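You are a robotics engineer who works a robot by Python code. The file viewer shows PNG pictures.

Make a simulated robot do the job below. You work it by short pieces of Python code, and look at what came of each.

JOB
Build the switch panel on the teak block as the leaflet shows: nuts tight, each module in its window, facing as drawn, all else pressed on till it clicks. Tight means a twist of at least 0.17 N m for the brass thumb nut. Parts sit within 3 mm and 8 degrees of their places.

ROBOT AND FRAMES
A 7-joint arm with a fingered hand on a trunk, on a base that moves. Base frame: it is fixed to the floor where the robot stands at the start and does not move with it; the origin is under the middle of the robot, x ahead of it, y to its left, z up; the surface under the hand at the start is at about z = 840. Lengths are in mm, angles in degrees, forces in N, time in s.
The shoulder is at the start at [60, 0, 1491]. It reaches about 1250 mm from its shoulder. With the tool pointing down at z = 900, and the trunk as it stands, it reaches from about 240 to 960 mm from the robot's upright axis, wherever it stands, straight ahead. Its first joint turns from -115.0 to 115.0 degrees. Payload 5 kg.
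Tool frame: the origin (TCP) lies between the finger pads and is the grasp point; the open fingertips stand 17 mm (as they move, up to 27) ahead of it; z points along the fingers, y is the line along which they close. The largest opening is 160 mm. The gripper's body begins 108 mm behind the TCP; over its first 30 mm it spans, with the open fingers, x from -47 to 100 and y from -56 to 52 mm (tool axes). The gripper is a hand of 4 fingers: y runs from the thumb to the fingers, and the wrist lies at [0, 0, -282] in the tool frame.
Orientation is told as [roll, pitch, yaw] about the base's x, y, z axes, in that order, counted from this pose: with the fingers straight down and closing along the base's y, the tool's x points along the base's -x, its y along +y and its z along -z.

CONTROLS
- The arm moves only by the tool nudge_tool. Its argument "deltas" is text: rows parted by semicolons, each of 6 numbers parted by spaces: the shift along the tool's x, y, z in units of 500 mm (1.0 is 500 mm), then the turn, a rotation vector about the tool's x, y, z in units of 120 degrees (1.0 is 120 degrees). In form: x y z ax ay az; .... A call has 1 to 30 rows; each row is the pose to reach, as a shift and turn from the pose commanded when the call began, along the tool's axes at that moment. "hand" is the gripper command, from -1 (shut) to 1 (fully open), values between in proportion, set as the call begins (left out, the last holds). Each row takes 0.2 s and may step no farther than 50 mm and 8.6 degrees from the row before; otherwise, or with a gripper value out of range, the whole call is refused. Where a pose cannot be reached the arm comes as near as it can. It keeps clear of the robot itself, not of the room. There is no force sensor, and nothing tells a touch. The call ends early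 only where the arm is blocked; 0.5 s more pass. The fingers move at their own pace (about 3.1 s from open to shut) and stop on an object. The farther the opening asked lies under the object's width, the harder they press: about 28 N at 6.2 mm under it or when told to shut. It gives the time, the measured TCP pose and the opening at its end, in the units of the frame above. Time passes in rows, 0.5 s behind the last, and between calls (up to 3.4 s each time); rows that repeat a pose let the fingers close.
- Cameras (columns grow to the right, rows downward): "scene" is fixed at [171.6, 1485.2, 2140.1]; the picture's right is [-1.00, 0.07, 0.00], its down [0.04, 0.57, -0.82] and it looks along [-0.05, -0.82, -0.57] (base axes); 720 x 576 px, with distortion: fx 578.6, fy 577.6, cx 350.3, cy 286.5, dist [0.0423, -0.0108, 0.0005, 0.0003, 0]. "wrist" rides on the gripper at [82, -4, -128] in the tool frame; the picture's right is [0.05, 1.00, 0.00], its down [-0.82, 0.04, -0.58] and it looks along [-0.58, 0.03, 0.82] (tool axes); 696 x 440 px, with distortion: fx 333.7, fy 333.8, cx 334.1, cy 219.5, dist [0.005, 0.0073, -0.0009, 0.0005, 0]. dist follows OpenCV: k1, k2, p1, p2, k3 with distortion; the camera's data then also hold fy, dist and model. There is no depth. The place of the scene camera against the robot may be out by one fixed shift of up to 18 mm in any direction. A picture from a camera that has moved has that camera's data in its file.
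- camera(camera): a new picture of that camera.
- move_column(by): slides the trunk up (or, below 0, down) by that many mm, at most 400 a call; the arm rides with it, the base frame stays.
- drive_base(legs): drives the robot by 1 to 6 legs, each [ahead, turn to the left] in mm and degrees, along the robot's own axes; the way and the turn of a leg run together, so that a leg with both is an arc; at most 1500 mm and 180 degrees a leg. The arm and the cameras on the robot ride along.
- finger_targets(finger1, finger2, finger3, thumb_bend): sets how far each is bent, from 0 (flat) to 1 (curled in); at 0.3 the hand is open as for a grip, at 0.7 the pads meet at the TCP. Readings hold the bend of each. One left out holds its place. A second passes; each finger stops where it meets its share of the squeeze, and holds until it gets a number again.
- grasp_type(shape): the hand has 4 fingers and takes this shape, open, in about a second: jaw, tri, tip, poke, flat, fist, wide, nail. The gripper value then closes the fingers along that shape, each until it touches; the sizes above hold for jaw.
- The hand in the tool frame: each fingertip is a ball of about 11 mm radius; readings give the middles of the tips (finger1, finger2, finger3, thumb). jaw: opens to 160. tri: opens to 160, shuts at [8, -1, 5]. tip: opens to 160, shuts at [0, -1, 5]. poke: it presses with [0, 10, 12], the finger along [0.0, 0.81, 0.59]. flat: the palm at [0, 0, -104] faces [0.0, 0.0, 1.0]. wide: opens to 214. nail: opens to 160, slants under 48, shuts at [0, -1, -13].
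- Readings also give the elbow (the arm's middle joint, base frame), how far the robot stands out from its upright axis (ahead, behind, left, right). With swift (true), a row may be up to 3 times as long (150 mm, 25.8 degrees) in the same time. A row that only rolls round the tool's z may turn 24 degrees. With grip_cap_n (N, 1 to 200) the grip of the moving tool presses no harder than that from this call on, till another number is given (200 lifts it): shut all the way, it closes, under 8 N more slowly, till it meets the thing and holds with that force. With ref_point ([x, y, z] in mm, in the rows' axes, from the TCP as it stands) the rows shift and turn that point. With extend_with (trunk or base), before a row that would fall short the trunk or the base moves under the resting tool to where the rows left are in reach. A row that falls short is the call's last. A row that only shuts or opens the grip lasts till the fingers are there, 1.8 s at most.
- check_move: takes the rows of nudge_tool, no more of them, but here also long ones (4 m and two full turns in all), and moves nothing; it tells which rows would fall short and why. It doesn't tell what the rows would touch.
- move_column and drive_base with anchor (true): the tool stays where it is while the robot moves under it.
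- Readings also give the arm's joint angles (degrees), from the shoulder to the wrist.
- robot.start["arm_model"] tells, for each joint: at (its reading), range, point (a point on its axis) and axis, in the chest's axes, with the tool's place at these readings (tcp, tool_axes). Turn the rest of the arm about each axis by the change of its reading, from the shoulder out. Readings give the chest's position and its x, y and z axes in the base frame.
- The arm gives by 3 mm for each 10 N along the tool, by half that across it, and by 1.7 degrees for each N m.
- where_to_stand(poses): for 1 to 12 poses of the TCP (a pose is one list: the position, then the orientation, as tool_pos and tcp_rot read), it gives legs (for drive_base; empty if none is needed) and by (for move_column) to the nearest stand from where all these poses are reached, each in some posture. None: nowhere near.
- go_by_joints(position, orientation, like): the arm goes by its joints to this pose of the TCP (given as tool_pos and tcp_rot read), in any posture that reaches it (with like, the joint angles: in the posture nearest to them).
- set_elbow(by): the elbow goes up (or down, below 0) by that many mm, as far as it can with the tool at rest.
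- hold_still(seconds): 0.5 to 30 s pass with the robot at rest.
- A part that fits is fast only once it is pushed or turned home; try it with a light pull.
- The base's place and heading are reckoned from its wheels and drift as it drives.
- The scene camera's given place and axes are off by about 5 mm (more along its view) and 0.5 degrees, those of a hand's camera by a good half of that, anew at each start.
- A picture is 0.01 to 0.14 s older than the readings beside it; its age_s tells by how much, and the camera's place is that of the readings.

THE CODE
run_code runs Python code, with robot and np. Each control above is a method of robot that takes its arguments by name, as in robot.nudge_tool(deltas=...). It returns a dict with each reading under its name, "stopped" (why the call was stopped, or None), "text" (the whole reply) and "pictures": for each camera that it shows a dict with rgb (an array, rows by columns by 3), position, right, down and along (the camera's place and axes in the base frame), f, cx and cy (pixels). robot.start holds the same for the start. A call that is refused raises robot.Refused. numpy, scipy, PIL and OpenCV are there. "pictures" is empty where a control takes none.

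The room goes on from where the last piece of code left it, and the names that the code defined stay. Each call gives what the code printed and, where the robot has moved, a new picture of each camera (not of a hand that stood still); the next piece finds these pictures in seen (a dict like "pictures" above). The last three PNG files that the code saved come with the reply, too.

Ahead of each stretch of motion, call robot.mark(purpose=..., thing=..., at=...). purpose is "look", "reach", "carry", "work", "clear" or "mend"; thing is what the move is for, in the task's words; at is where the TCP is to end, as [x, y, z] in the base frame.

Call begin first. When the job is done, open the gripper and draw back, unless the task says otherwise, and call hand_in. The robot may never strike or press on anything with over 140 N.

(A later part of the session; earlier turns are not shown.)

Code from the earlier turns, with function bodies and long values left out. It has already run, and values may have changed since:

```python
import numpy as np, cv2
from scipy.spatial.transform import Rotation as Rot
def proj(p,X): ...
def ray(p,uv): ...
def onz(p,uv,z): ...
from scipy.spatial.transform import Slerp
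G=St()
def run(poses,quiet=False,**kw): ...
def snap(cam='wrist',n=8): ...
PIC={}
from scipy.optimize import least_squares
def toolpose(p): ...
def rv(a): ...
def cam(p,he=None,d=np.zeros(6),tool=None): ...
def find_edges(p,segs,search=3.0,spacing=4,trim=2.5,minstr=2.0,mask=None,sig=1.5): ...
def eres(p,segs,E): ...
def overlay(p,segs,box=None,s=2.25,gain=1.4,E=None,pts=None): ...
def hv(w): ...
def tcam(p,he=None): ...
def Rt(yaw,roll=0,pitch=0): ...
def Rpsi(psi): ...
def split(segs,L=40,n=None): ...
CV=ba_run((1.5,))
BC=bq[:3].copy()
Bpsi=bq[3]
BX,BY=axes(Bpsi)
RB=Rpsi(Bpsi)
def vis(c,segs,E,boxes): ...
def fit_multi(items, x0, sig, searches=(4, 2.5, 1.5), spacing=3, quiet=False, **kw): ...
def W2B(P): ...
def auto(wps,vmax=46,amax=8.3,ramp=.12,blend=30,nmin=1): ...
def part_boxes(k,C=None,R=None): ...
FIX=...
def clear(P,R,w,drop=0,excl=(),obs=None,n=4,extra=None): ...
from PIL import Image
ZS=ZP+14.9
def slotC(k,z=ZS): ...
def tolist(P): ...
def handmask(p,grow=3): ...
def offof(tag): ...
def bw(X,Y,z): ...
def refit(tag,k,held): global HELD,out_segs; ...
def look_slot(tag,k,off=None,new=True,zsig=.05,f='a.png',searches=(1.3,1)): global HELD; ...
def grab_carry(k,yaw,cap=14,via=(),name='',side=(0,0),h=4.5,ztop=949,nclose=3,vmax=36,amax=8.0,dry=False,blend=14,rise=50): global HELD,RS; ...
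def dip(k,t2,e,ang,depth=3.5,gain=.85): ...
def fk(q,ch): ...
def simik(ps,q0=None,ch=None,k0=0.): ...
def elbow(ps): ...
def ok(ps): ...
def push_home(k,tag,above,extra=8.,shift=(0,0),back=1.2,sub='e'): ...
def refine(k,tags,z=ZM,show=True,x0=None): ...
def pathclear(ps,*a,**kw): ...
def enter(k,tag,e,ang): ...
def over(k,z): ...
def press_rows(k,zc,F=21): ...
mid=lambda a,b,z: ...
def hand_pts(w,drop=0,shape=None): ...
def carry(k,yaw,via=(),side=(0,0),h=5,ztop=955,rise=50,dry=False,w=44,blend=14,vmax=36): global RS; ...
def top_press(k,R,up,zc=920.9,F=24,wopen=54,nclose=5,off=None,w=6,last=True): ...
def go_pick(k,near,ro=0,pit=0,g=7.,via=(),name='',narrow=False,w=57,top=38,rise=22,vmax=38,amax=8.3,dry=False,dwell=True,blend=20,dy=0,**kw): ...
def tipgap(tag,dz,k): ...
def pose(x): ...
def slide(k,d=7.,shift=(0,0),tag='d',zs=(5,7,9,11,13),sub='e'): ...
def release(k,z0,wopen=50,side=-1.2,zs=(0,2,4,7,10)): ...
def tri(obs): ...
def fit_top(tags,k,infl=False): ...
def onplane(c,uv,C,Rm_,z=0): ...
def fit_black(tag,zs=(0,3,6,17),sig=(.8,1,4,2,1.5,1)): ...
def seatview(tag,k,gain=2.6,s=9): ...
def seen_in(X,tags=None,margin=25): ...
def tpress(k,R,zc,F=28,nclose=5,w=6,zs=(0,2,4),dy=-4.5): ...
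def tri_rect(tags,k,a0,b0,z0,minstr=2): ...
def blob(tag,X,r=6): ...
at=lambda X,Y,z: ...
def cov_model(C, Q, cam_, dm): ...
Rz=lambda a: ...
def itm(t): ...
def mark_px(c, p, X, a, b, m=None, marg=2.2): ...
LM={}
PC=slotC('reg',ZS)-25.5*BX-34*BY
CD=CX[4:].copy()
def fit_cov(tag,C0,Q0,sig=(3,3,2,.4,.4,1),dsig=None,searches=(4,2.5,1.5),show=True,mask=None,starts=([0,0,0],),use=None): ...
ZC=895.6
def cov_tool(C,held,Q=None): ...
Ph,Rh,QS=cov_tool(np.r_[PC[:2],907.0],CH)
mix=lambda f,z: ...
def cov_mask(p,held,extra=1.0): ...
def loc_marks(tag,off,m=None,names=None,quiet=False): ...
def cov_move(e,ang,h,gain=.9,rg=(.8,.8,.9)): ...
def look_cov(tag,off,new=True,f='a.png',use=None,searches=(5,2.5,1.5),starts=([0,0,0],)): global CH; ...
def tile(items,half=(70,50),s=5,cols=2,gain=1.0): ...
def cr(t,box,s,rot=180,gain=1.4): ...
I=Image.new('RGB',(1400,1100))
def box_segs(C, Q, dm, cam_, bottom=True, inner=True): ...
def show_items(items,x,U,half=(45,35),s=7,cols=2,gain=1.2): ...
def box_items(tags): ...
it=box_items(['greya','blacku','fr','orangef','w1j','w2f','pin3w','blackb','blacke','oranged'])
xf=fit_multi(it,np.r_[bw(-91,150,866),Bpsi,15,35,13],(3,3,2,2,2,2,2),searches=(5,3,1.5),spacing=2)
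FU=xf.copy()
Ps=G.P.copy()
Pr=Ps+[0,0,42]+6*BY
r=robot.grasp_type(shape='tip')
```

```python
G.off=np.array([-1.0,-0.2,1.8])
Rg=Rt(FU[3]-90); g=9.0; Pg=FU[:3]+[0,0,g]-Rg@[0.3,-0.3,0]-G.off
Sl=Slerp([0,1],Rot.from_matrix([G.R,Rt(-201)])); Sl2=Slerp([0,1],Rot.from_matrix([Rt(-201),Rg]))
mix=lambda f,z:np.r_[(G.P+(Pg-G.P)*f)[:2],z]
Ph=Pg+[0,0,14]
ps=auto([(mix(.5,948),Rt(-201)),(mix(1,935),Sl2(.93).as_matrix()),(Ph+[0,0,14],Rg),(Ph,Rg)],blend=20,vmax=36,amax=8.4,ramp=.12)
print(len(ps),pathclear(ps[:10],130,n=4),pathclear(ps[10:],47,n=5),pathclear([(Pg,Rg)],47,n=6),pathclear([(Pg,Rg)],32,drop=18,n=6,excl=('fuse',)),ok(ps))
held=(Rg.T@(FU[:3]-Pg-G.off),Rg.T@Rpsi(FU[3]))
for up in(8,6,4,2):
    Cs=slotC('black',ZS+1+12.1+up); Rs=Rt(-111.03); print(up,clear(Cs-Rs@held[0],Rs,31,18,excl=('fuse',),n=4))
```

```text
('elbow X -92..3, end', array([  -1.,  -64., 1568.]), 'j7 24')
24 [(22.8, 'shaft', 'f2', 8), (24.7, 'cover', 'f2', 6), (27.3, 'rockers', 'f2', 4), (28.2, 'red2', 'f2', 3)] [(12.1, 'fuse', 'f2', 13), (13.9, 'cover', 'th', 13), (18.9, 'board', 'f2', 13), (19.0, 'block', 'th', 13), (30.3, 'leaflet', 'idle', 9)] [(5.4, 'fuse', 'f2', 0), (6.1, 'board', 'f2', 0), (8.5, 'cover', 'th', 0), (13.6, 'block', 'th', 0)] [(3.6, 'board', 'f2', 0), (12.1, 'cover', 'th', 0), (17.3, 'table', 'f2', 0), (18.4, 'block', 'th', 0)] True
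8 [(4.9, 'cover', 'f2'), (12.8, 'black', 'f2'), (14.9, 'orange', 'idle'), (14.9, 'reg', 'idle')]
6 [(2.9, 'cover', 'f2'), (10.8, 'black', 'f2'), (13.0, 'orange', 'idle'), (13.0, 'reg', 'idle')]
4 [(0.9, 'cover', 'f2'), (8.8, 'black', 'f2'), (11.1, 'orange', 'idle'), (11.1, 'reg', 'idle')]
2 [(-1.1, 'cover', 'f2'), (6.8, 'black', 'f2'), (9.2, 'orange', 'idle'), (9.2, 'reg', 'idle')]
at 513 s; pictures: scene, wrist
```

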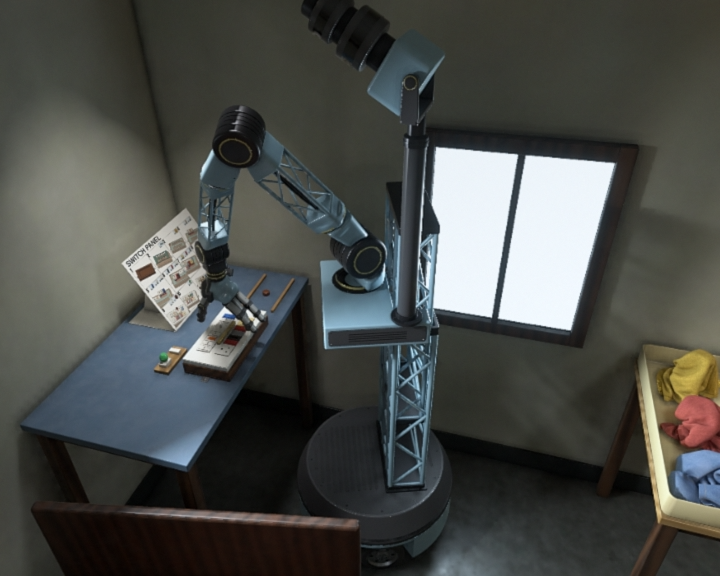

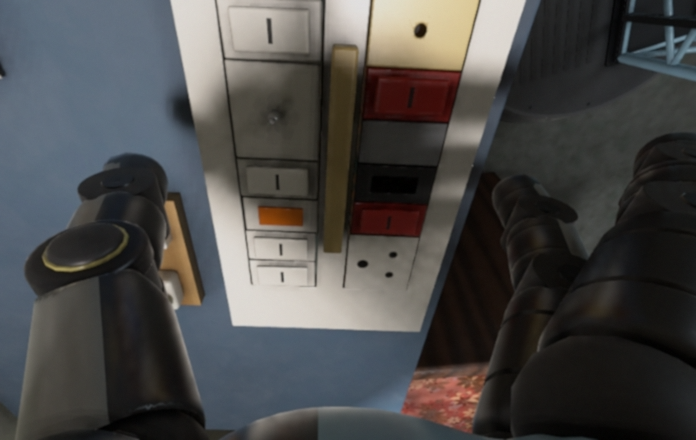

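```python
Ph=Pg+[0,0,2]
ps=auto([(mix(.5,948),Rt(-201)),(mix(1,935),Sl2(.93).as_matrix()),(Ph+[0,0,24],Rg),(Ph,Rg)],blend=20,vmax=36,amax=8.4,ramp=.12)
print(len(ps),pathclear(ps[10:],47,n=5),ok(ps))
robot.mark(purpose='reach',thing='fuse',at=tolist(Pg))
r=run(ps,hand=hv(47)); G.yaw=FU[3]-90; print(r['fingertips'])
def fit_box(tag,C0,Q0,dm,sig=(3,3,1.5,.3,.3,3),starts=([0,0,0],),searches=(4,2.5,1.5),bottom=True,extra=None,mgrow=0,f='a.png',minstr=1.5,inner=True,box=(265,130,405,240)):
    p=PIC[tag]; t=tcam(p); m=handmask(p,mgrow); best=None
    sf=lambda x:(box_segs(x[:3],rv(x[3:6])@Q0,dm,t['position'],bottom,inner)+([] if extra is None else extra(x[:3],rv(x[3:6])@Q0,t['position'])),[])
    for d in starts:
        x=fit_multi([(t,m,sf)],np.r_[np.array(C0)+d,0,0,0],sig,searches=searches,spacing=1.5,quiet=True,minstr=minstr)
        r=np.abs(eres(t,sf(x)[0],G.E[0])); sc=G.E[0][r<.5,6].sum()
        if best is None or sc>best[0]: best=(sc,x,G.E[0],G.med,G.sd)
    x=best[1]; G.S=sf(x)[0]; print(tag,'in tool',x[:3],'turn',x[3:],'med',best[3],'sd',best[4])
    if f: overlay(t,G.S,box,9,1.4,E=best[2]).save(f)
    return x[:3],rv(x[3:6])@Q0
PIC['fusea']=snap('wrist',20); C0=G.R.T@(FU[:3]-G.P-G.off); print('expected',C0)
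FH=fit_box('fusea',C0,G.R.T@Rpsi(FU[3]),FU[4:7],starts=([0,0,0],[2,0,0],[-2,0,0],[0,2,0],[0,-2,0]))
```

```text
('elbow X -92..3, end', array([  -3.,  -58., 1560.]), 'j7 24')
25 [(5.8, 'fuse', 'f2', 14), (7.8, 'board', 'f2', 14), (9.2, 'cover', 'th', 14), (14.6, 'block', 'th', 14), (31.5, 'leaflet', 'idle', 10)] True
t=518.9 pos [671.9, -33.3, 875.9] rot [-0.1, -0.2, -110.9] w 48.3 err [-0.5  1.2  1.5] aerr [-0.2  0.2 -0.1] stopped None
[[30.2, 124.7, -15.5], [0.1, 33.9, 5.9], [-29.9, 121.8, -12.1], [-0.4, -37.8, 4.1]]
expected [ 0.3 -0.3 11. ]
fusea in tool [1.63 0.4  7.25] turn [-0.13 -2.91  0.18] med [0.26] sd [0.11 0.04 0.2  0.28 0.21 0.19]
at 519 s; pictures: scene, wrist, a.png
```

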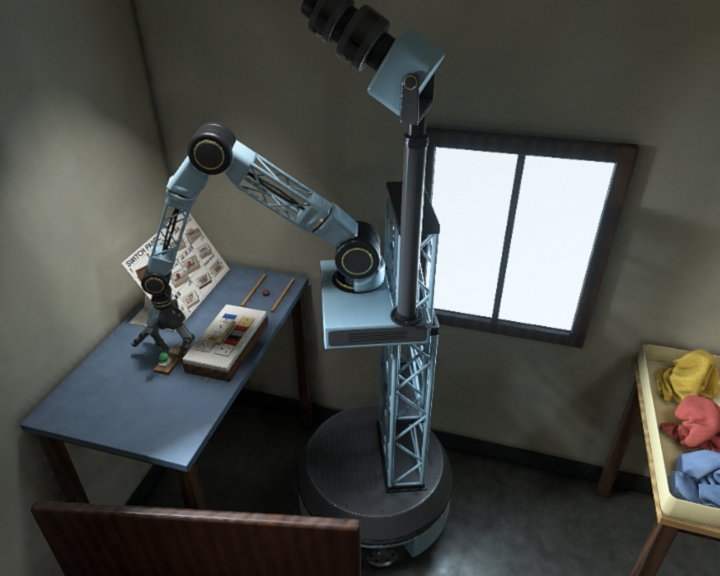

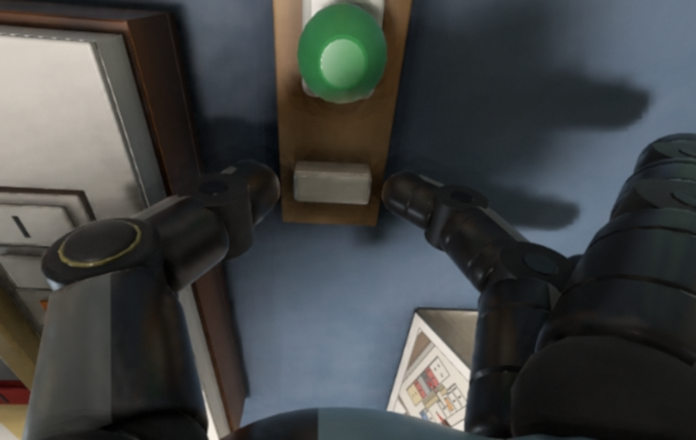

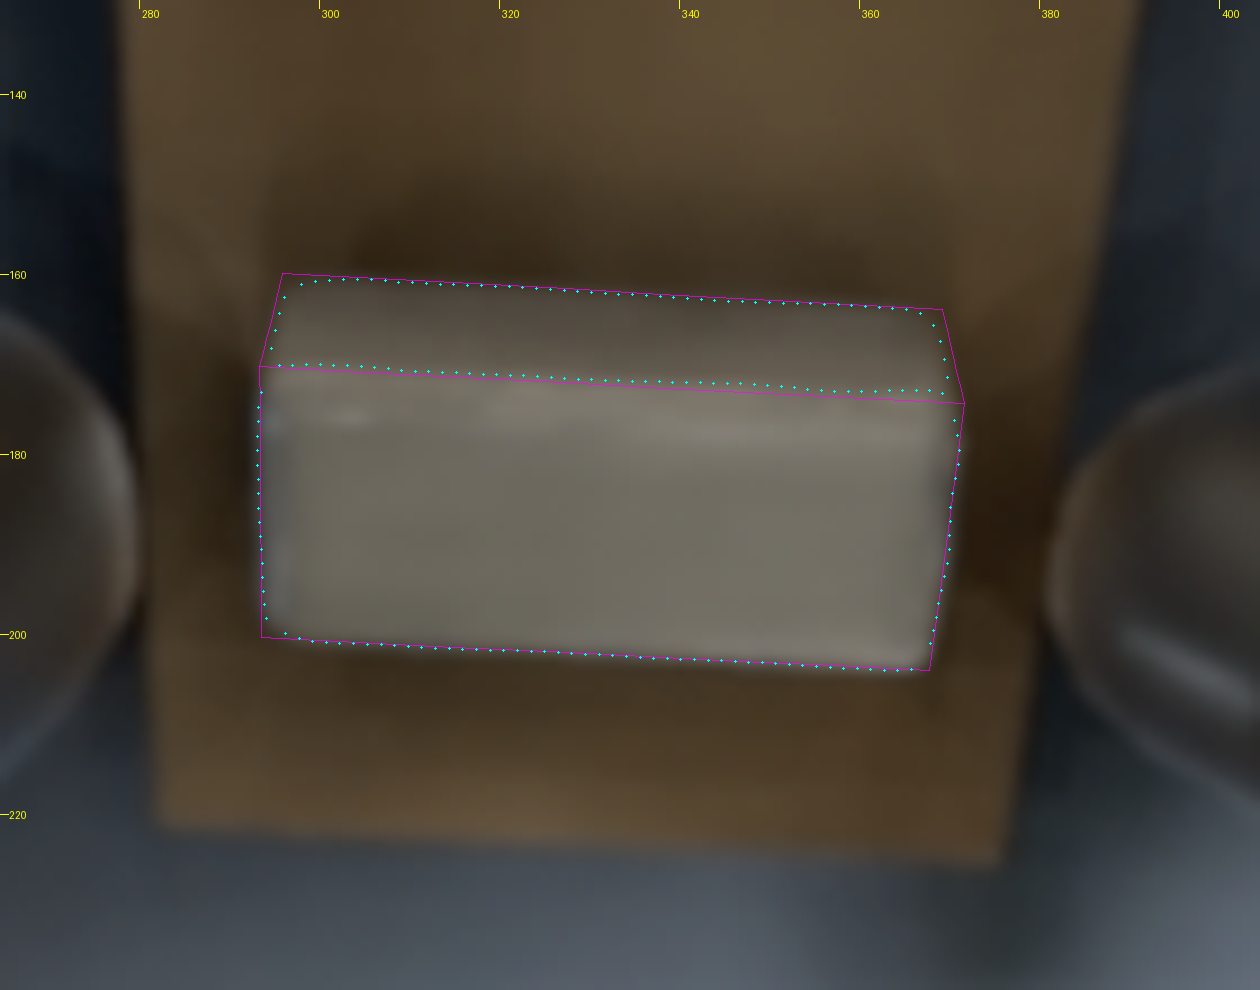

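```python
def top_rect(C,Q,a,b): P=lambda x,y:C+Q@[x,y,0]; return [(P(-a,-b),P(a,-b)),(P(-a,b),P(a,b)),(P(-a,-b),P(-a,b)),(P(a,-b),P(a,b))]
occ=[(FU[:3]-[0,0,6],RB,(9,19,7.5)),(bw(-150,150,860),RB,(19,16,8)),(bw(-150,150,883),RB,(15,15,18))]
tags=['blacku','fr','orangef','w1j','w2f','pin3w','blackb','blacke','oranged','pin3r','blackt','greyr','w1c']
it=[(CV[t],handmask(PIC[t],3),lambda x:(top_rect(x[:3],Rpsi(x[3]),x[4],x[5]),occ)) for t in tags]
xb=fit_multi(it,np.r_[bw(-120,150,853.2),Bpsi,60,25.3],(3,3,2,2,2,2),searches=(4,2.5,1.5),spacing=3); print(W2B(xb[:3]),xb[3]-Bpsi); BOARD=xb.copy()
CS=np.r_[PC[:2],ZC-.4]-2.0*BX-.25*BY; QC=rv([0,0,-.2])@RB
def loc_segs(tag,off,segs,boxes=(),m=None,searches=(4,2.5,1.5),show=True,sig=(2,2,1.5,.12,.12,.4)):
    p=PIC[tag]; m=handmask(p,4) if m is None else m; d0=np.r_[p['cmd'][0]-toolpose(p)[0]+off,0,0,0]; d=d0.copy()
    for se in searches:
        cc=cam(p,None,d); E=vis(cc,segs,find_edges(cc,segs,search=se,mask=m,spacing=3),list(boxes))
        def f(d):
            r=eres(cam(p,None,d),segs,E)/.4; return np.r_[np.sign(r)*np.sqrt(2*np.log1p(r*r/2)),(d-d0)/np.array(sig)]
        o=least_squares(f,d); d=o.x
    c=CV[tag]=cam(p,None,d); print(tag,'true',c['T'][0],'true-cmd',offof(tag),'rot',d[3:],'med %.2f'%np.median(np.abs(eres(c,segs,E))),'sd',np.sqrt(np.diag(np.linalg.inv(o.jac.T@o.jac)))[:3])
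    if show: overlay(c,segs,(0,0,696,440),2,1.3,E=E).save('b.png')
    return c
segs=split(top_rect(xb[:3],Rpsi(xb[3]),xb[4],xb[5]),n=2)+split([top_rect(CS,QC,152.45,79.05)[1]],n=6)
c=loc_segs('fusea',np.array([-.5,.3,1.8]),segs,occ)
```

```text
fit [681.86  -6.34 851.96 -21.04  60.04  26.11] n [48, 128, 106, 87, 55, 69, 48, 42, 99, 52, 42, 36, 93] med [0.22, 0.24, 0.13, 0.04, 0.15, 0.68, 0.13, 0.09, 0.29, 0.06, 0.09, 0.19, 0.08] sd [0.6  1.55 0.04 0.03 1.66 0.01]
[-119.91  150.23  851.96] -0.002562703701229907
fusea true [670.7  -34.67 873.99] true-cmd [-1.66 -0.18 -0.39] rot [-0.17  0.08 -0.04] med 0.20 sd [0.08 0.11 0.07]
at 519 s; pictures: b.png
```

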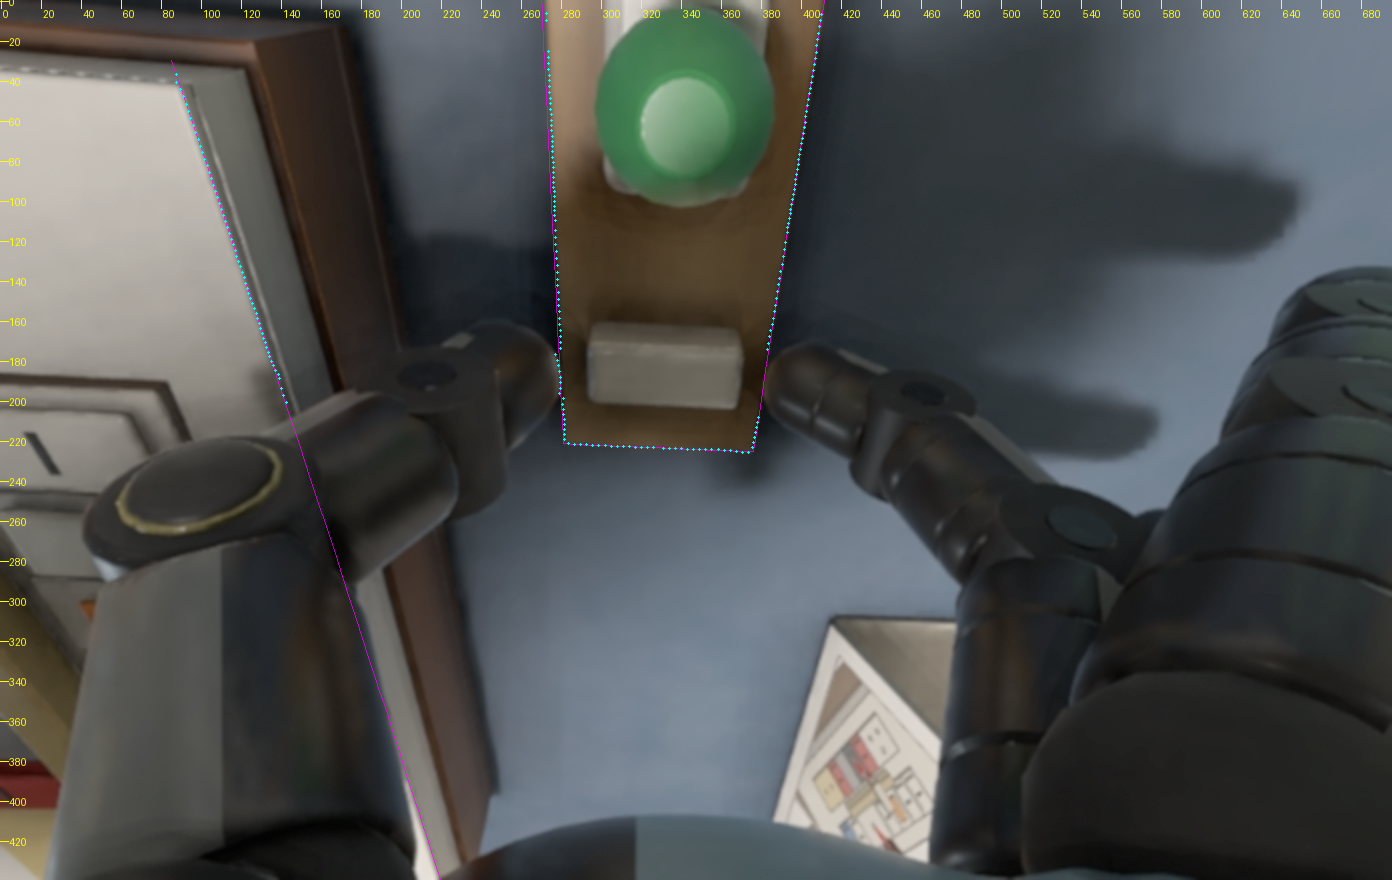

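```python
B=top_rect(np.array(BC),RB,154.5,81); Bb=top_rect(np.array(BC)-[0,0,40.15],RB,154.5,81)
segs=split(top_rect(xb[:3],Rpsi(xb[3]),xb[4],xb[5])[1:],n=2)+split([B[1],B[2],Bb[1]],n=6)
c=loc_segs('fusea',np.array([-.5,.3,1.8]),segs,occ,searches=(5,3,1.5),show=False)
S=split([B[1],B[2],Bb[1]]+top_rect(CS,QC,152.45,79.05)[1:3]+top_rect(CS-[0,0,16],QC,152.45,79.05)[1:3],n=6)
overlay(c,S,(0,0,230,150),6,1.5).save('a.png')
for nm,uv,z in(('top corner',(87.5,41.5),895.5),('outer corner',(95,42),893.5),('skirt corner',(122,34.5),879.55),('block corner',(126,21),879.55),('top far edge',(10,36.5),895.5)): print(nm,W2B(np.ravel(onz(c,np.array(uv),z))))
```

```text
fusea true [670.75 -33.96 873.98] true-cmd [-1.62  0.53 -0.4 ] rot [-0.83 -0.9   0.22] med 0.15 sd [0.05 0.03 0.06]
top corner [-151.18   79.86  895.5 ]
outer corner [-150.84   80.61  893.5 ]
skirt corner [-151.09   81.28  879.55]
block corner [-154.84   83.63  879.55]
top far edge [-150.96   60.14  895.5 ]
at 519 s; pictures: a.png
```

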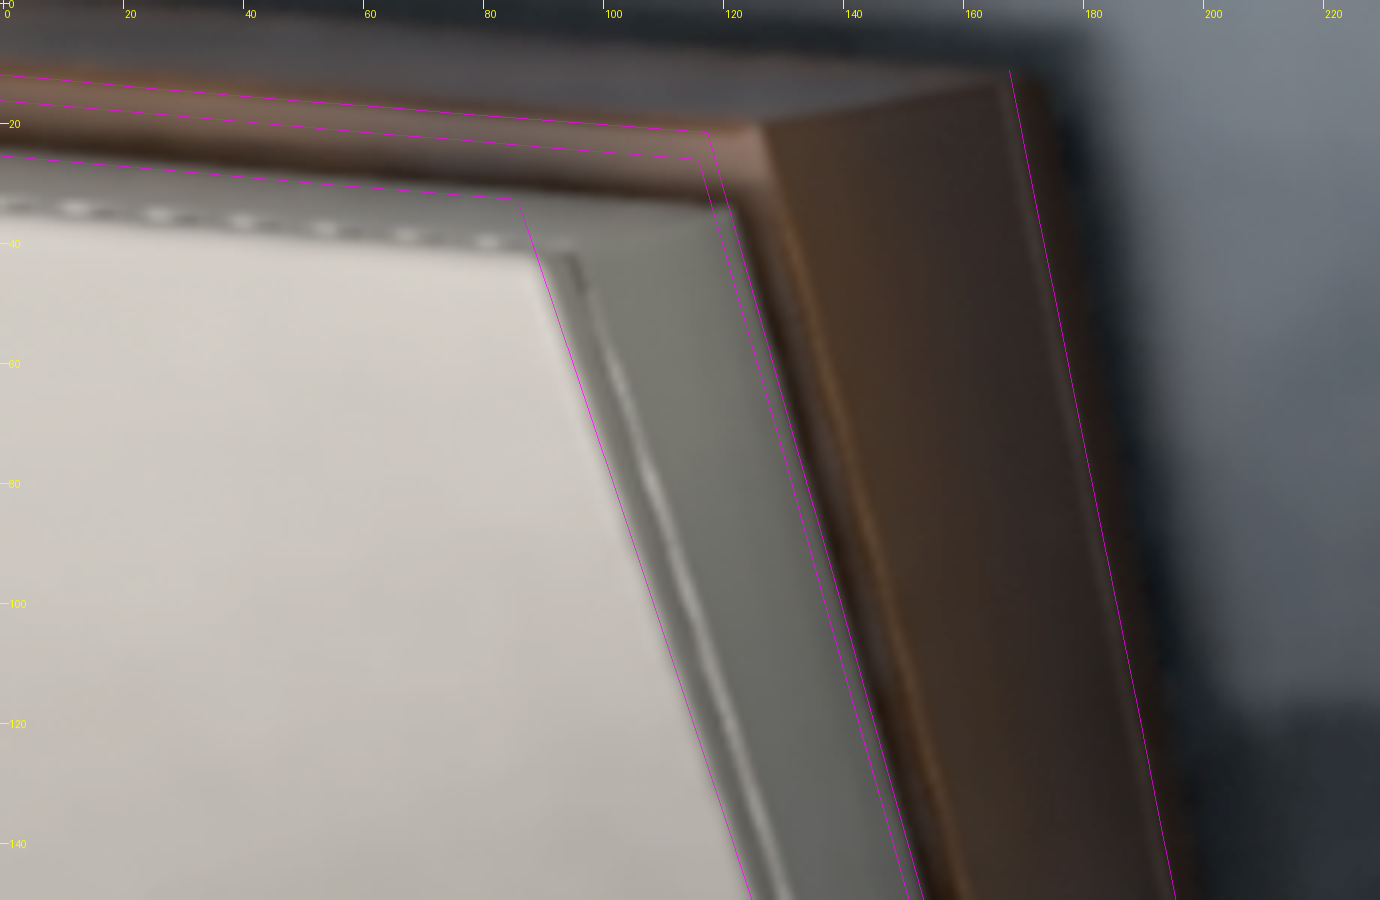

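```python
CS=np.r_[PC[:2],895.8]-0.2*BX-.2*BY; CD[:2]=[303,156]
FIX['cover']=[(CS-[0,0,8],RB,(151.5,78,8)),(CS+[0,0,4.9],RB,(60.5,6,4.9))]
Cv=top_rect(CS,QC,151.5,78)
p=PIC['fusea']; d0=np.r_[p['cmd'][0]-toolpose(p)[0]+[-.5,.3,1.8],0,0,0]
pts=[(CS+QC@[-151.5,78,0],(88,42)),(CS+QC@[-151.5,78,-16.2],(121.5,34)),(np.array(BC)+RB@[-154.5,81,0],(126.5,20)),(np.array(BC)+RB@[-154.5,81,-40.15],(173,13)),
     (xb[:3]+Rpsi(xb[3])@[xb[4],-xb[5],0],(281.7,221.3)),(xb[:3]+Rpsi(xb[3])@[xb[4],xb[5],0],(375.7,225.5)),(LM['w1'][0],(19.5,225.5))]
f=lambda d:np.r_[np.concatenate([np.ravel(proj(cam(p,None,d),X))-u for X,u in pts]),(d-d0)/np.array([2,2,1.5,.12,.12,.4])]
o=least_squares(f,d0,loss='soft_l1'); c=CV['fusea']=cam(p,None,o.x); print(c['T'][0],offof('fusea'),o.x[3:],np.round(f(o.x)[:14],1))
t=tcam(p); m=handmask(p,0); Q0=G.R.T@Rpsi(FU[3])
for z in(9,10,11):
    x=fit_multi([(t,m,lambda x:(box_segs(x[:3],rv([0,0,x[3]])@Q0,x[4:7],t['position'],True,False),[]))],[0,0.4,z,0,15.5,35.5,12.1],(3,3,.01,2,1.5,1.5,.3),searches=(3,2,1.5),spacing=1.5,quiet=True); print(z,x,G.med)
```

```text
[670.6  -33.84 875.27] [-1.76  0.66  0.89] [ 0.02 -0.03  0.26] [ 2.4 -0.1 -1.   0.8 -3.4  0.6  0.2 -1.2  0.2 -0.   0.3  0.1  0.1 -0.6]
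9 [ 0.14  0.45  9.    0.22 15.1  35.53 12.48] [0.09]
10 [-0.4   0.47 10.    0.22 15.25 35.79 12.47] [0.09]
11 [-0.95  0.5  11.    0.22 15.41 36.05 12.47] [0.09]
at 519 s; pictures: none, as the robot has not moved
```

```python
FD=np.array([15.2,35.7,12.5]); FH=(np.array([-0.3,0.47,9.8]),rv([0,0,.22])@Q0)
P1=G.P+G.R@[-0.6,0.7,0]-[0,0,1.4]
r=run([(P1,G.R)]*3,hand=-1,grip_cap_n=13); print(r['fingertips'])
robot.mark(purpose='carry',thing='fuse',at=tolist(slotC('black',920)))
r=run([(P1+[0,0,z],G.R) for z in(3,9,18,28)]); print(r['fingertips'])
PIC['fuseb']=snap('wrist',24)
FH=fit_box('fuseb',np.array([0.3,0.2,8.4]),FH[1],FD,sig=(2,2,.1,.3,.3,2),inner=False,mgrow=-2,starts=([0,0,0],[0,1.5,0],[0,-1.5,0]))
```

```text
t=520.0 pos [671.4, -34.2, 875.4] rot [0.0, -0.2, -111.0] w 32.5 err [-1.4  1.1  2.4] aerr [-0.2  0.1 -0.2] stopped None
[[30.2, 124.7, -15.5], [0.3, 26.7, 6.4], [-30.4, 120.7, -11.1], [0.0, -28.0, 4.8]]
t=521.3 pos [671.4, -34.5, 902.1] rot [0.0, -0.2, -111.0] w 32.8 err [-1.4  0.8  1.1] aerr [-0.2  0.1 -0.2] stopped None
[[29.7, 97.8, 3.2], [0.2, 24.5, 5.6], [-29.7, 103.9, 0.3], [0.0, -28.0, 4.8]]
fuseb in tool [ 0.52 -0.15  8.33] turn [-0.05  0.43  0.39] med [0.18] sd [0.07 0.08 0.1  0.29 0.28 0.22]
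at 521 s; pictures: scene, wrist, a.png
```

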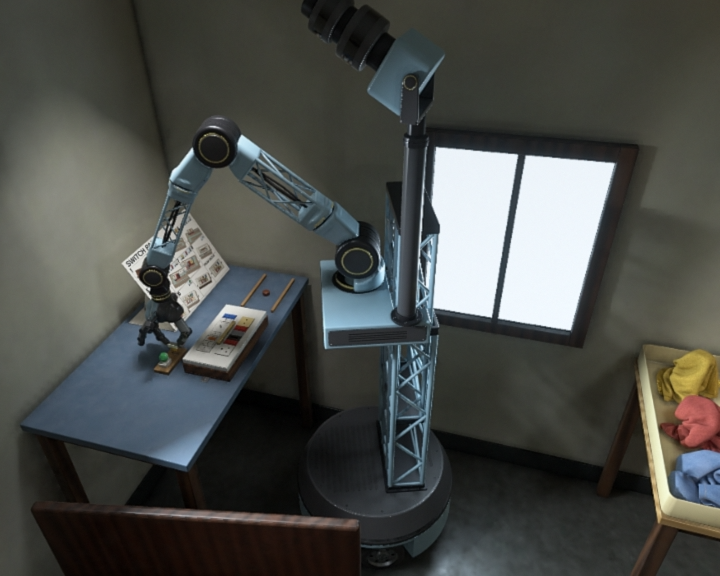

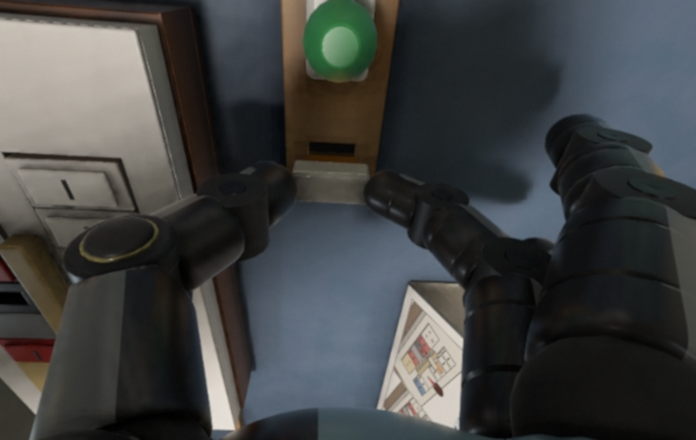

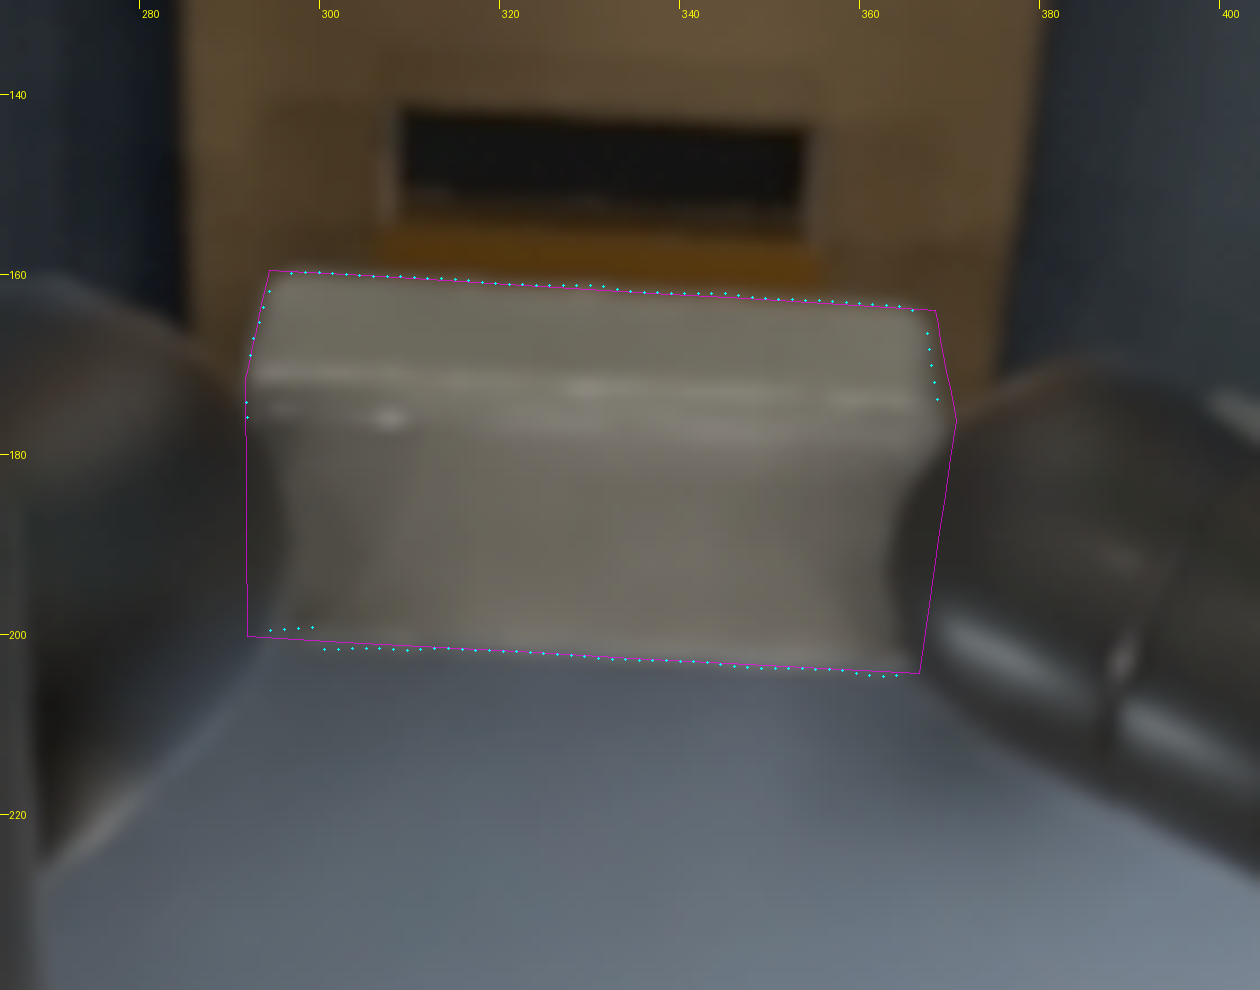

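```python
t=tcam(PIC['fuseb']); C,Q=FH; sx=np.sign((Q.T@(t['position']-C))[0])
for hw in(4.0,4.3,4.6):
    for uv in((306.5,153.2),(330,154.4),(355.5,156.0)):
        d=Q.T@ray(t,np.array(uv))[0]; o=Q.T@(t['position']-C); s=(sx*hw-o[0])/d[0]; print(hw,np.round(o+s*d,2),end=' ')
    print()
c=loc_segs('fuseb',offof('fusea'),split(top_rect(xb[:3],Rpsi(xb[3]),xb[4],xb[5])[:2],n=3)+split(Cv[1:3],n=6),occ[1:],show=False)
for uv in((309,141.3),(354.5,143.8),(354,156),(308.5,153)): print(W2B(np.ravel(onz(c,np.array(uv),852.8))))
overlay(t,[],(290,132,380,172),14,2.2).save('a.png')
```

```text
4.0 [ -4.   -13.04 -28.41] 4.0 [ -4.    -0.68 -28.7 ] 4.0 [ -4.    12.83 -28.63] 
4.3 [ -4.3  -13.   -27.75] 4.3 [ -4.3   -0.69 -28.04] 4.3 [ -4.3   12.76 -27.97] 
4.6 [ -4.6  -12.96 -27.09] 4.6 [ -4.6   -0.7  -27.38] 4.6 [ -4.6   12.69 -27.31] 
fuseb true [670.78 -34.42 902.4 ] true-cmd [-2.03  0.88  1.43] rot [-0.01  0.09 -0.03] med 0.12 sd [0.12 0.06 0.09]
[-95.89 137.41 852.8 ]
[-95.75 162.73 852.8 ]
[-88.44 163.1  852.8 ]
[-88.92 137.2  852.8 ]
at 521 s; pictures: a.png
```

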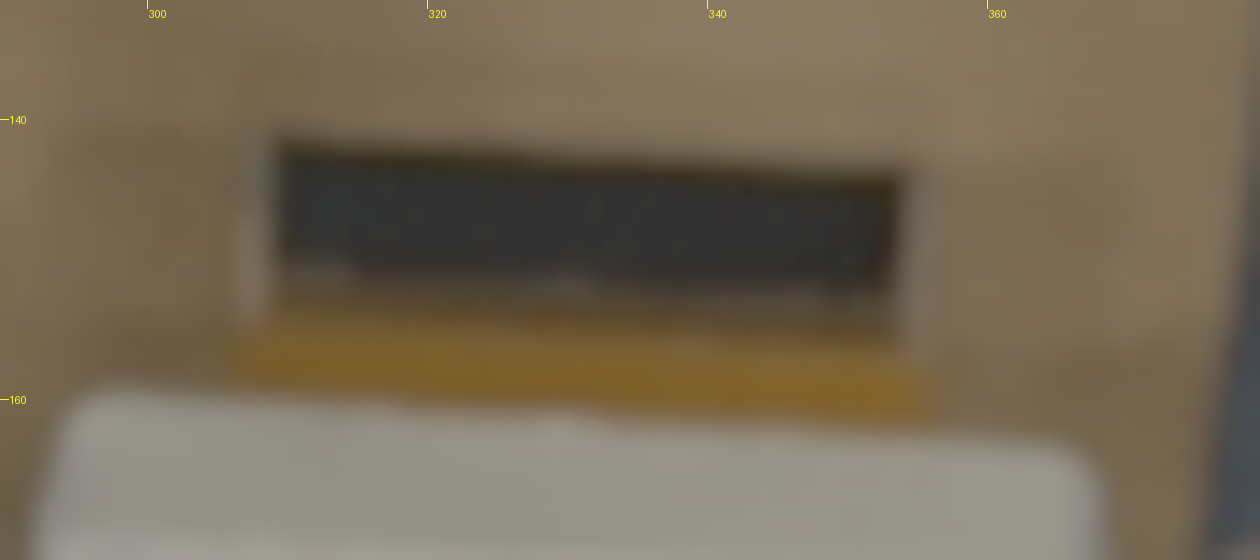

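```python
ZB=ZS+1.1; PK=slotC('black',ZB)+0.0*BX-0.6*BY; FT=25.6
QF=min((RB,RB@rv([0,0,180])),key=lambda Q_:Rot.from_matrix((Q_@FH[1].T).T@Rt(-111)).magnitude())
G.off=np.array([-1.2,0.2,1.6])
Rh=QF@FH[1].T; Ph=PK+[0,0,FT+8]-Rh@FH[0]-G.off+0.6*BX
mix=lambda f,z:np.r_[(G.P+(Ph-G.P)*f)[:2],z]
ps=auto([(mix(.02,935),G.R),(mix(.3,951),Rh),(mix(.93,951),Rh),(Ph,Rh)],blend=14,vmax=34,amax=8,ramp=.22)
g=np.array([[a,b,z] for a in(-7.6,7.6) for b in(-18,0,18) for z in(0,-12.5)]+[[a,b,-26] for a in(-5,5) for b in(-13,0,13)],float)
print(len(ps),pathclear(ps,32,drop=18,excl=('fuse',),n=5,extra=(FH[0]+g@FH[1].T,np.zeros(len(g)))),ok(ps))
r=run(ps); print(r['fingertips'])
PIC['fusec']=snap('wrist',24)
FH=fit_box('fusec',*FH,FD,sig=(2,2,.1,.3,.3,2),inner=False,mgrow=-2,searches=(2,1.5))
c=loc_marks('fusec',np.array(r['tool_pos'])-G.P+[-.5,-.3,.3])
overlay(c,top_rect(PK,RB,5.15,13.45),(280,120,390,215),12,2.6).save('b.png')
```

```text
('elbow X 4..36, end', array([  34., -168., 1661.]), 'j7 22')
9 [(8.7, 'black', 'held', 8), (10.3, 'cover', 'held', 8), (11.5, 'grey', 'held', 8), (12.3, 'red1', 'held', 8), (14.6, 'rockers', 'held', 7)] True
t=523.6 pos [469.0, -43.1, 939.6] rot [-0.2, -0.5, -110.7] w 32.6 err [-3.1 -0.7  0.8] aerr [-0.   0.2 -0.3] stopped None
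[[30.0, 94.6, 4.0], [0.2, 24.5, 5.6], [-29.4, 94.0, 3.7], [-0.5, -27.9, 4.3]]
fusec in tool [ 0.52 -0.15  8.26] turn [0.04 0.47 0.17] med [0.17] sd [0.07 0.07 0.09 0.29 0.28 0.22]
fusec true-cmd [-3.88  0.04  2.46] rot [-0.06  0.11  0.09] {'w2': [-0.2, -0.2], 'w3': [0.1, -0.7], 'blue': [0.0, -2.2], 'red1': [0.2, -0.0], 'red2': [-0.2, 1.1], 'pocket': [-1.2, 2.0], 'y1': [-0.2, 0.0], 'y2': [0.0, 0.2], 'p2': [0.3, 1.3]}
at 524 s; pictures: scene, wrist, a.png, b.png
```

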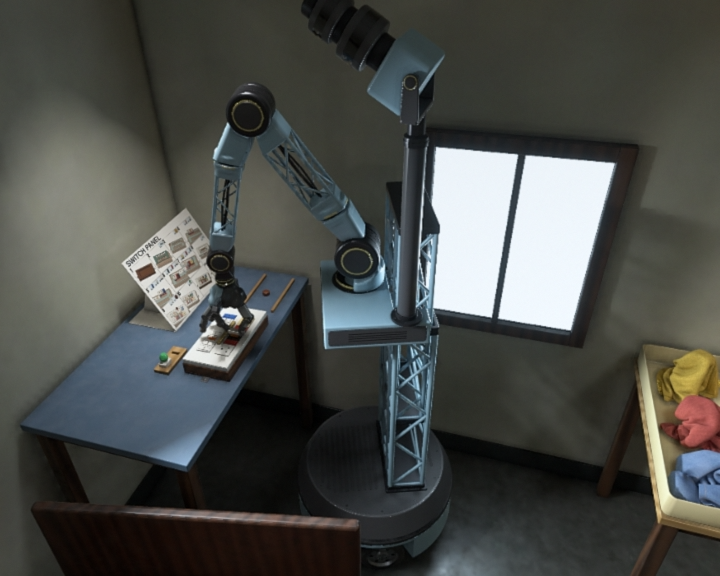

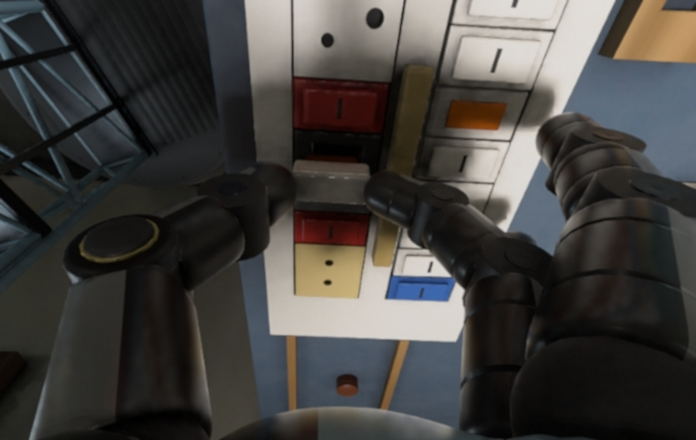

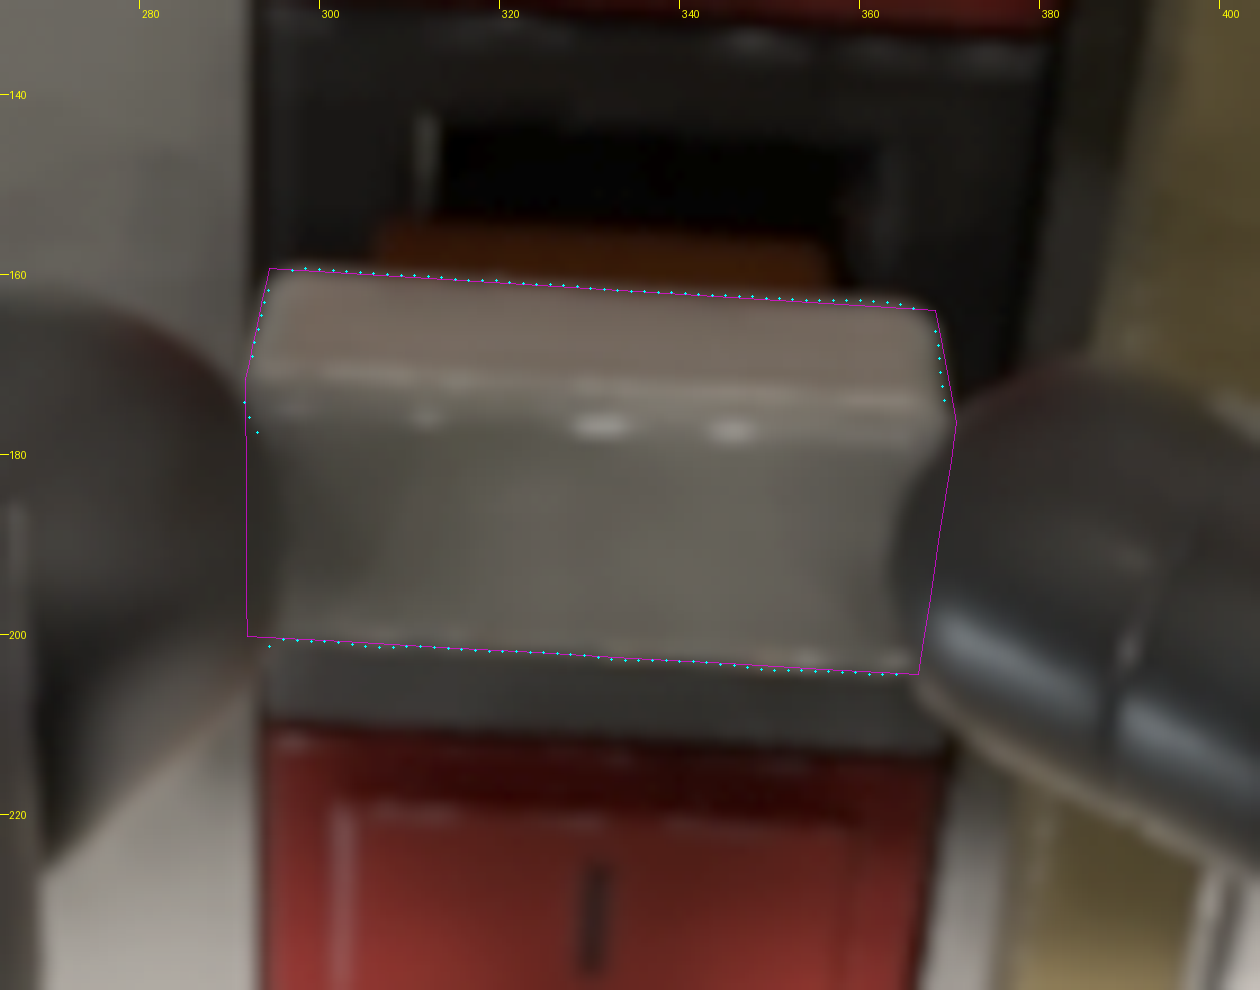

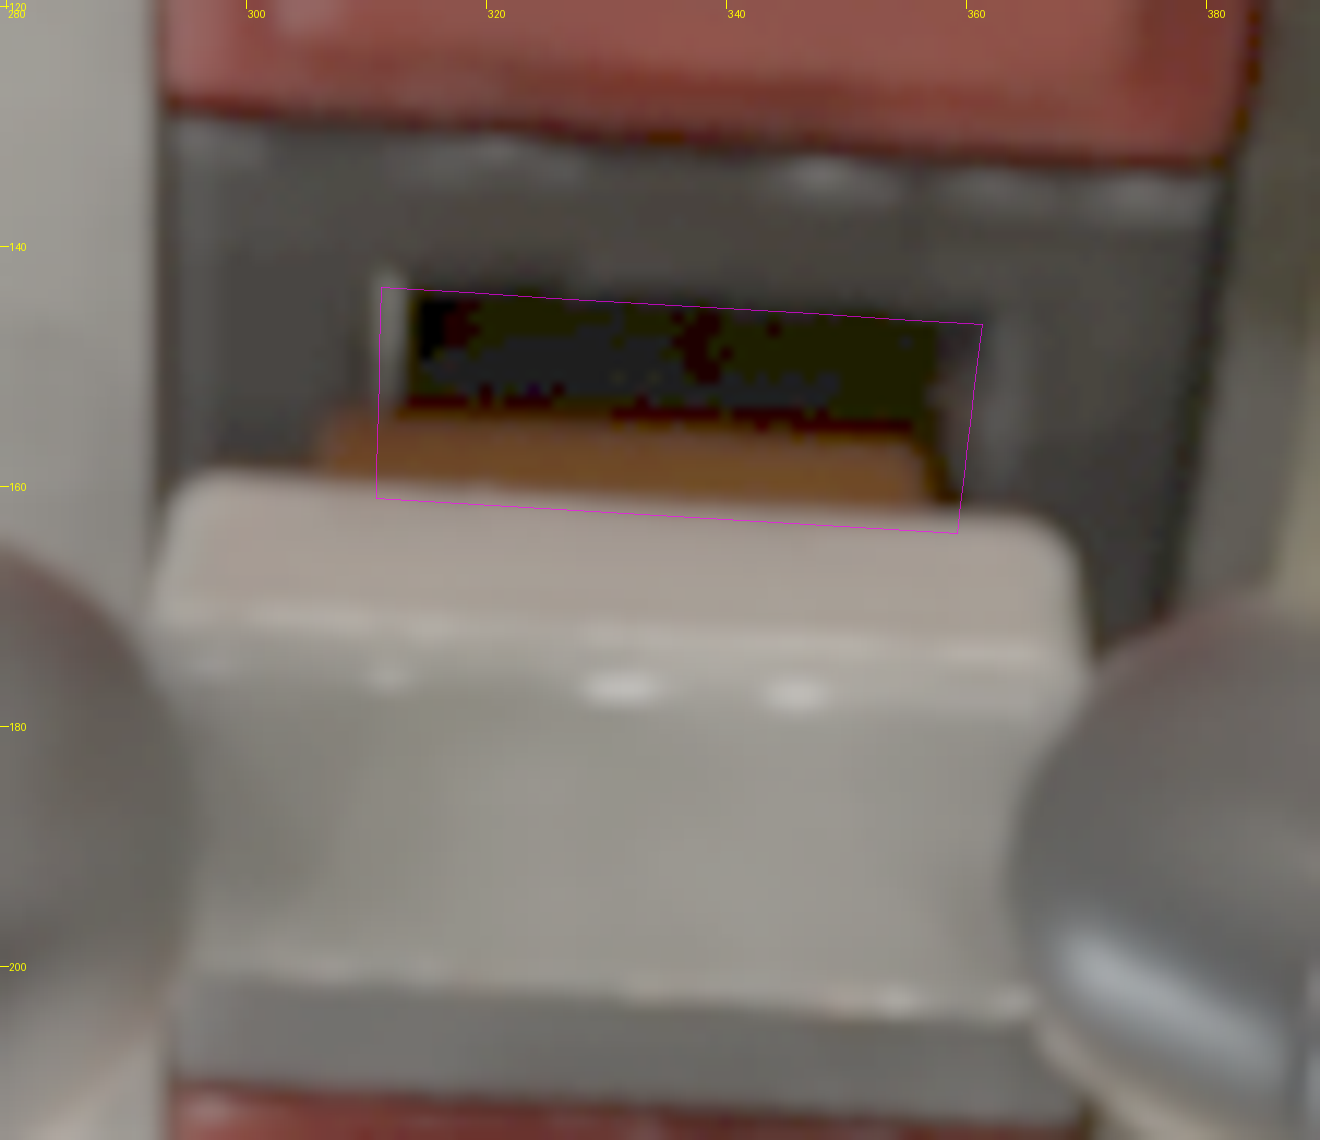

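```python
def fuse_err(tag,uvl=(306.3,153.9),uvr=(356.2,156.4),FT=25.6):
    t=tcam(PIC[tag]); C,Q=FH; a,b=[C+Q@onplane(t,np.array(u),C,Q,-FT) for u in(uvl,uvr)]
    Pt,Rl=CV[tag]['T']; A,B=[RB.T@(Pt+Rl@x-PK) for x in(a,b)]; m=(A+B)/2
    ang=Rot.from_matrix(Rl@Q@QF.T).as_rotvec(degrees=True)@RB
    print('edge ends',A,B,'in fuse frame',Q.T@((a+b)/2-C),'tilt',ang,'head top vs pocket',RB.T@(Pt+Rl@C-PK))
    return m-[-4.4,0,0],ang,(a+b)/2
LMN=['w1','w2','w3','red1','red2','y1','y2','p1','p2','p3','blue','w4']
e,ang,bot=fuse_err('fusec'); print(e)
# re-reference the marks to this side's view so that later pictures track relative to it
LM2={}
for n in LMN:
    X,a,b=LM[n]; u=mark_px(c,PIC['fusec'],X,a,b,handmask(PIC['fusec'],2),marg=1.8)
    if u is not None: LM2[n]=[np.ravel(onz(c,u,X[2])),a,b]; print(n,RB.T@(LM2[n][0]-X))
```

```text
edge ends [ -3.11 -15.47   8.98] [-3.35 10.39  8.91] in fuse frame [ -4.87  -0.03 -25.6 ] tilt [-0.17  0.23 -0.28] head top vs pocket [ 1.74 -2.46 34.52]
[ 1.17 -2.54  8.95]
w2 [0.07 0.11 0.  ]
w3 [0.4  0.06 0.  ]
red1 [ 0.02 -0.12  0.  ]
red2 [-0.9  0.1  0. ]
y1 [-0.05  0.12  0.  ]
y2 [-0.15 -0.01  0.  ]
p2 [-0.5  -0.14  0.  ]
blue [2.33 0.49 0.  ]
at 524 s; pictures: none, as the robot has not moved
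```

```python
LM1=dict(LM); LM={n:v for n,v in LM2.items() if n not in('blue',)}
def shift(e,ang,h,pt,gain=(.85,.85),rg=(.6,.6,.8)):
    dR=rv(-(RB@(np.array(ang)*rg))); w=G.P+G.R@pt; R2=dR@G.R
    return w+RB@np.array([-e[0]*gain[0],-e[1]*gain[1],h-e[2]])-R2@pt,R2
P2,R2=shift(e,ang*[0,0,1],2.2,bot,gain=(.9,.65))
r=run([(P2+[0,0,3],R2),(P2,R2)])
PIC['fused']=snap('wrist',24); FH=fit_box('fused',*FH,FD,sig=(2,2,.1,.3,.3,2),inner=False,mgrow=-2,searches=(2,1.5),f=None)
c=loc_marks('fused',np.array(r['tool_pos'])-G.P+[-.5,.3,1.])
overlay(c,top_rect(PK,RB,5.15,13.45),(280,120,390,215),12,2.6).save('b.png'); e,ang,bot=fuse_err('fused'); print(e)
```

```text
t=524.2 pos [473.3, -41.5, 933.6] rot [-0.3, -0.5, -110.0] w 32.6 err [-0.8  0.5  1.5] aerr [0.  0.3 0.2] stopped None
fused in tool [ 0.51 -0.3   8.17] turn [ 0.02  0.51 -0.  ] med [0.2] sd [0.07 0.06 0.09 0.29 0.28 0.22]
fused true-cmd [-2.46  1.31  2.89] rot [0.01 0.02 0.  ] {'w2': [5.0, -16.5], 'w3': [-0.5, -0.0], 'red1': [0.1, 0.2], 'red2': [-0.4, 1.0], 'y1': [0.1, -0.0], 'y2': [0.1, -0.0], 'p2': [0.0, -0.2]}
edge ends [ -5.9  -12.99   2.82] [-6.36 12.84  2.73] in fuse frame [ -4.71   0.12 -25.6 ] tilt [-0.23  0.89  0.22] head top vs pocket [-1.02 -0.07 28.3 ]
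[-1.73 -0.07  2.78]
at 524 s; pictures: scene, wrist, b.png
```

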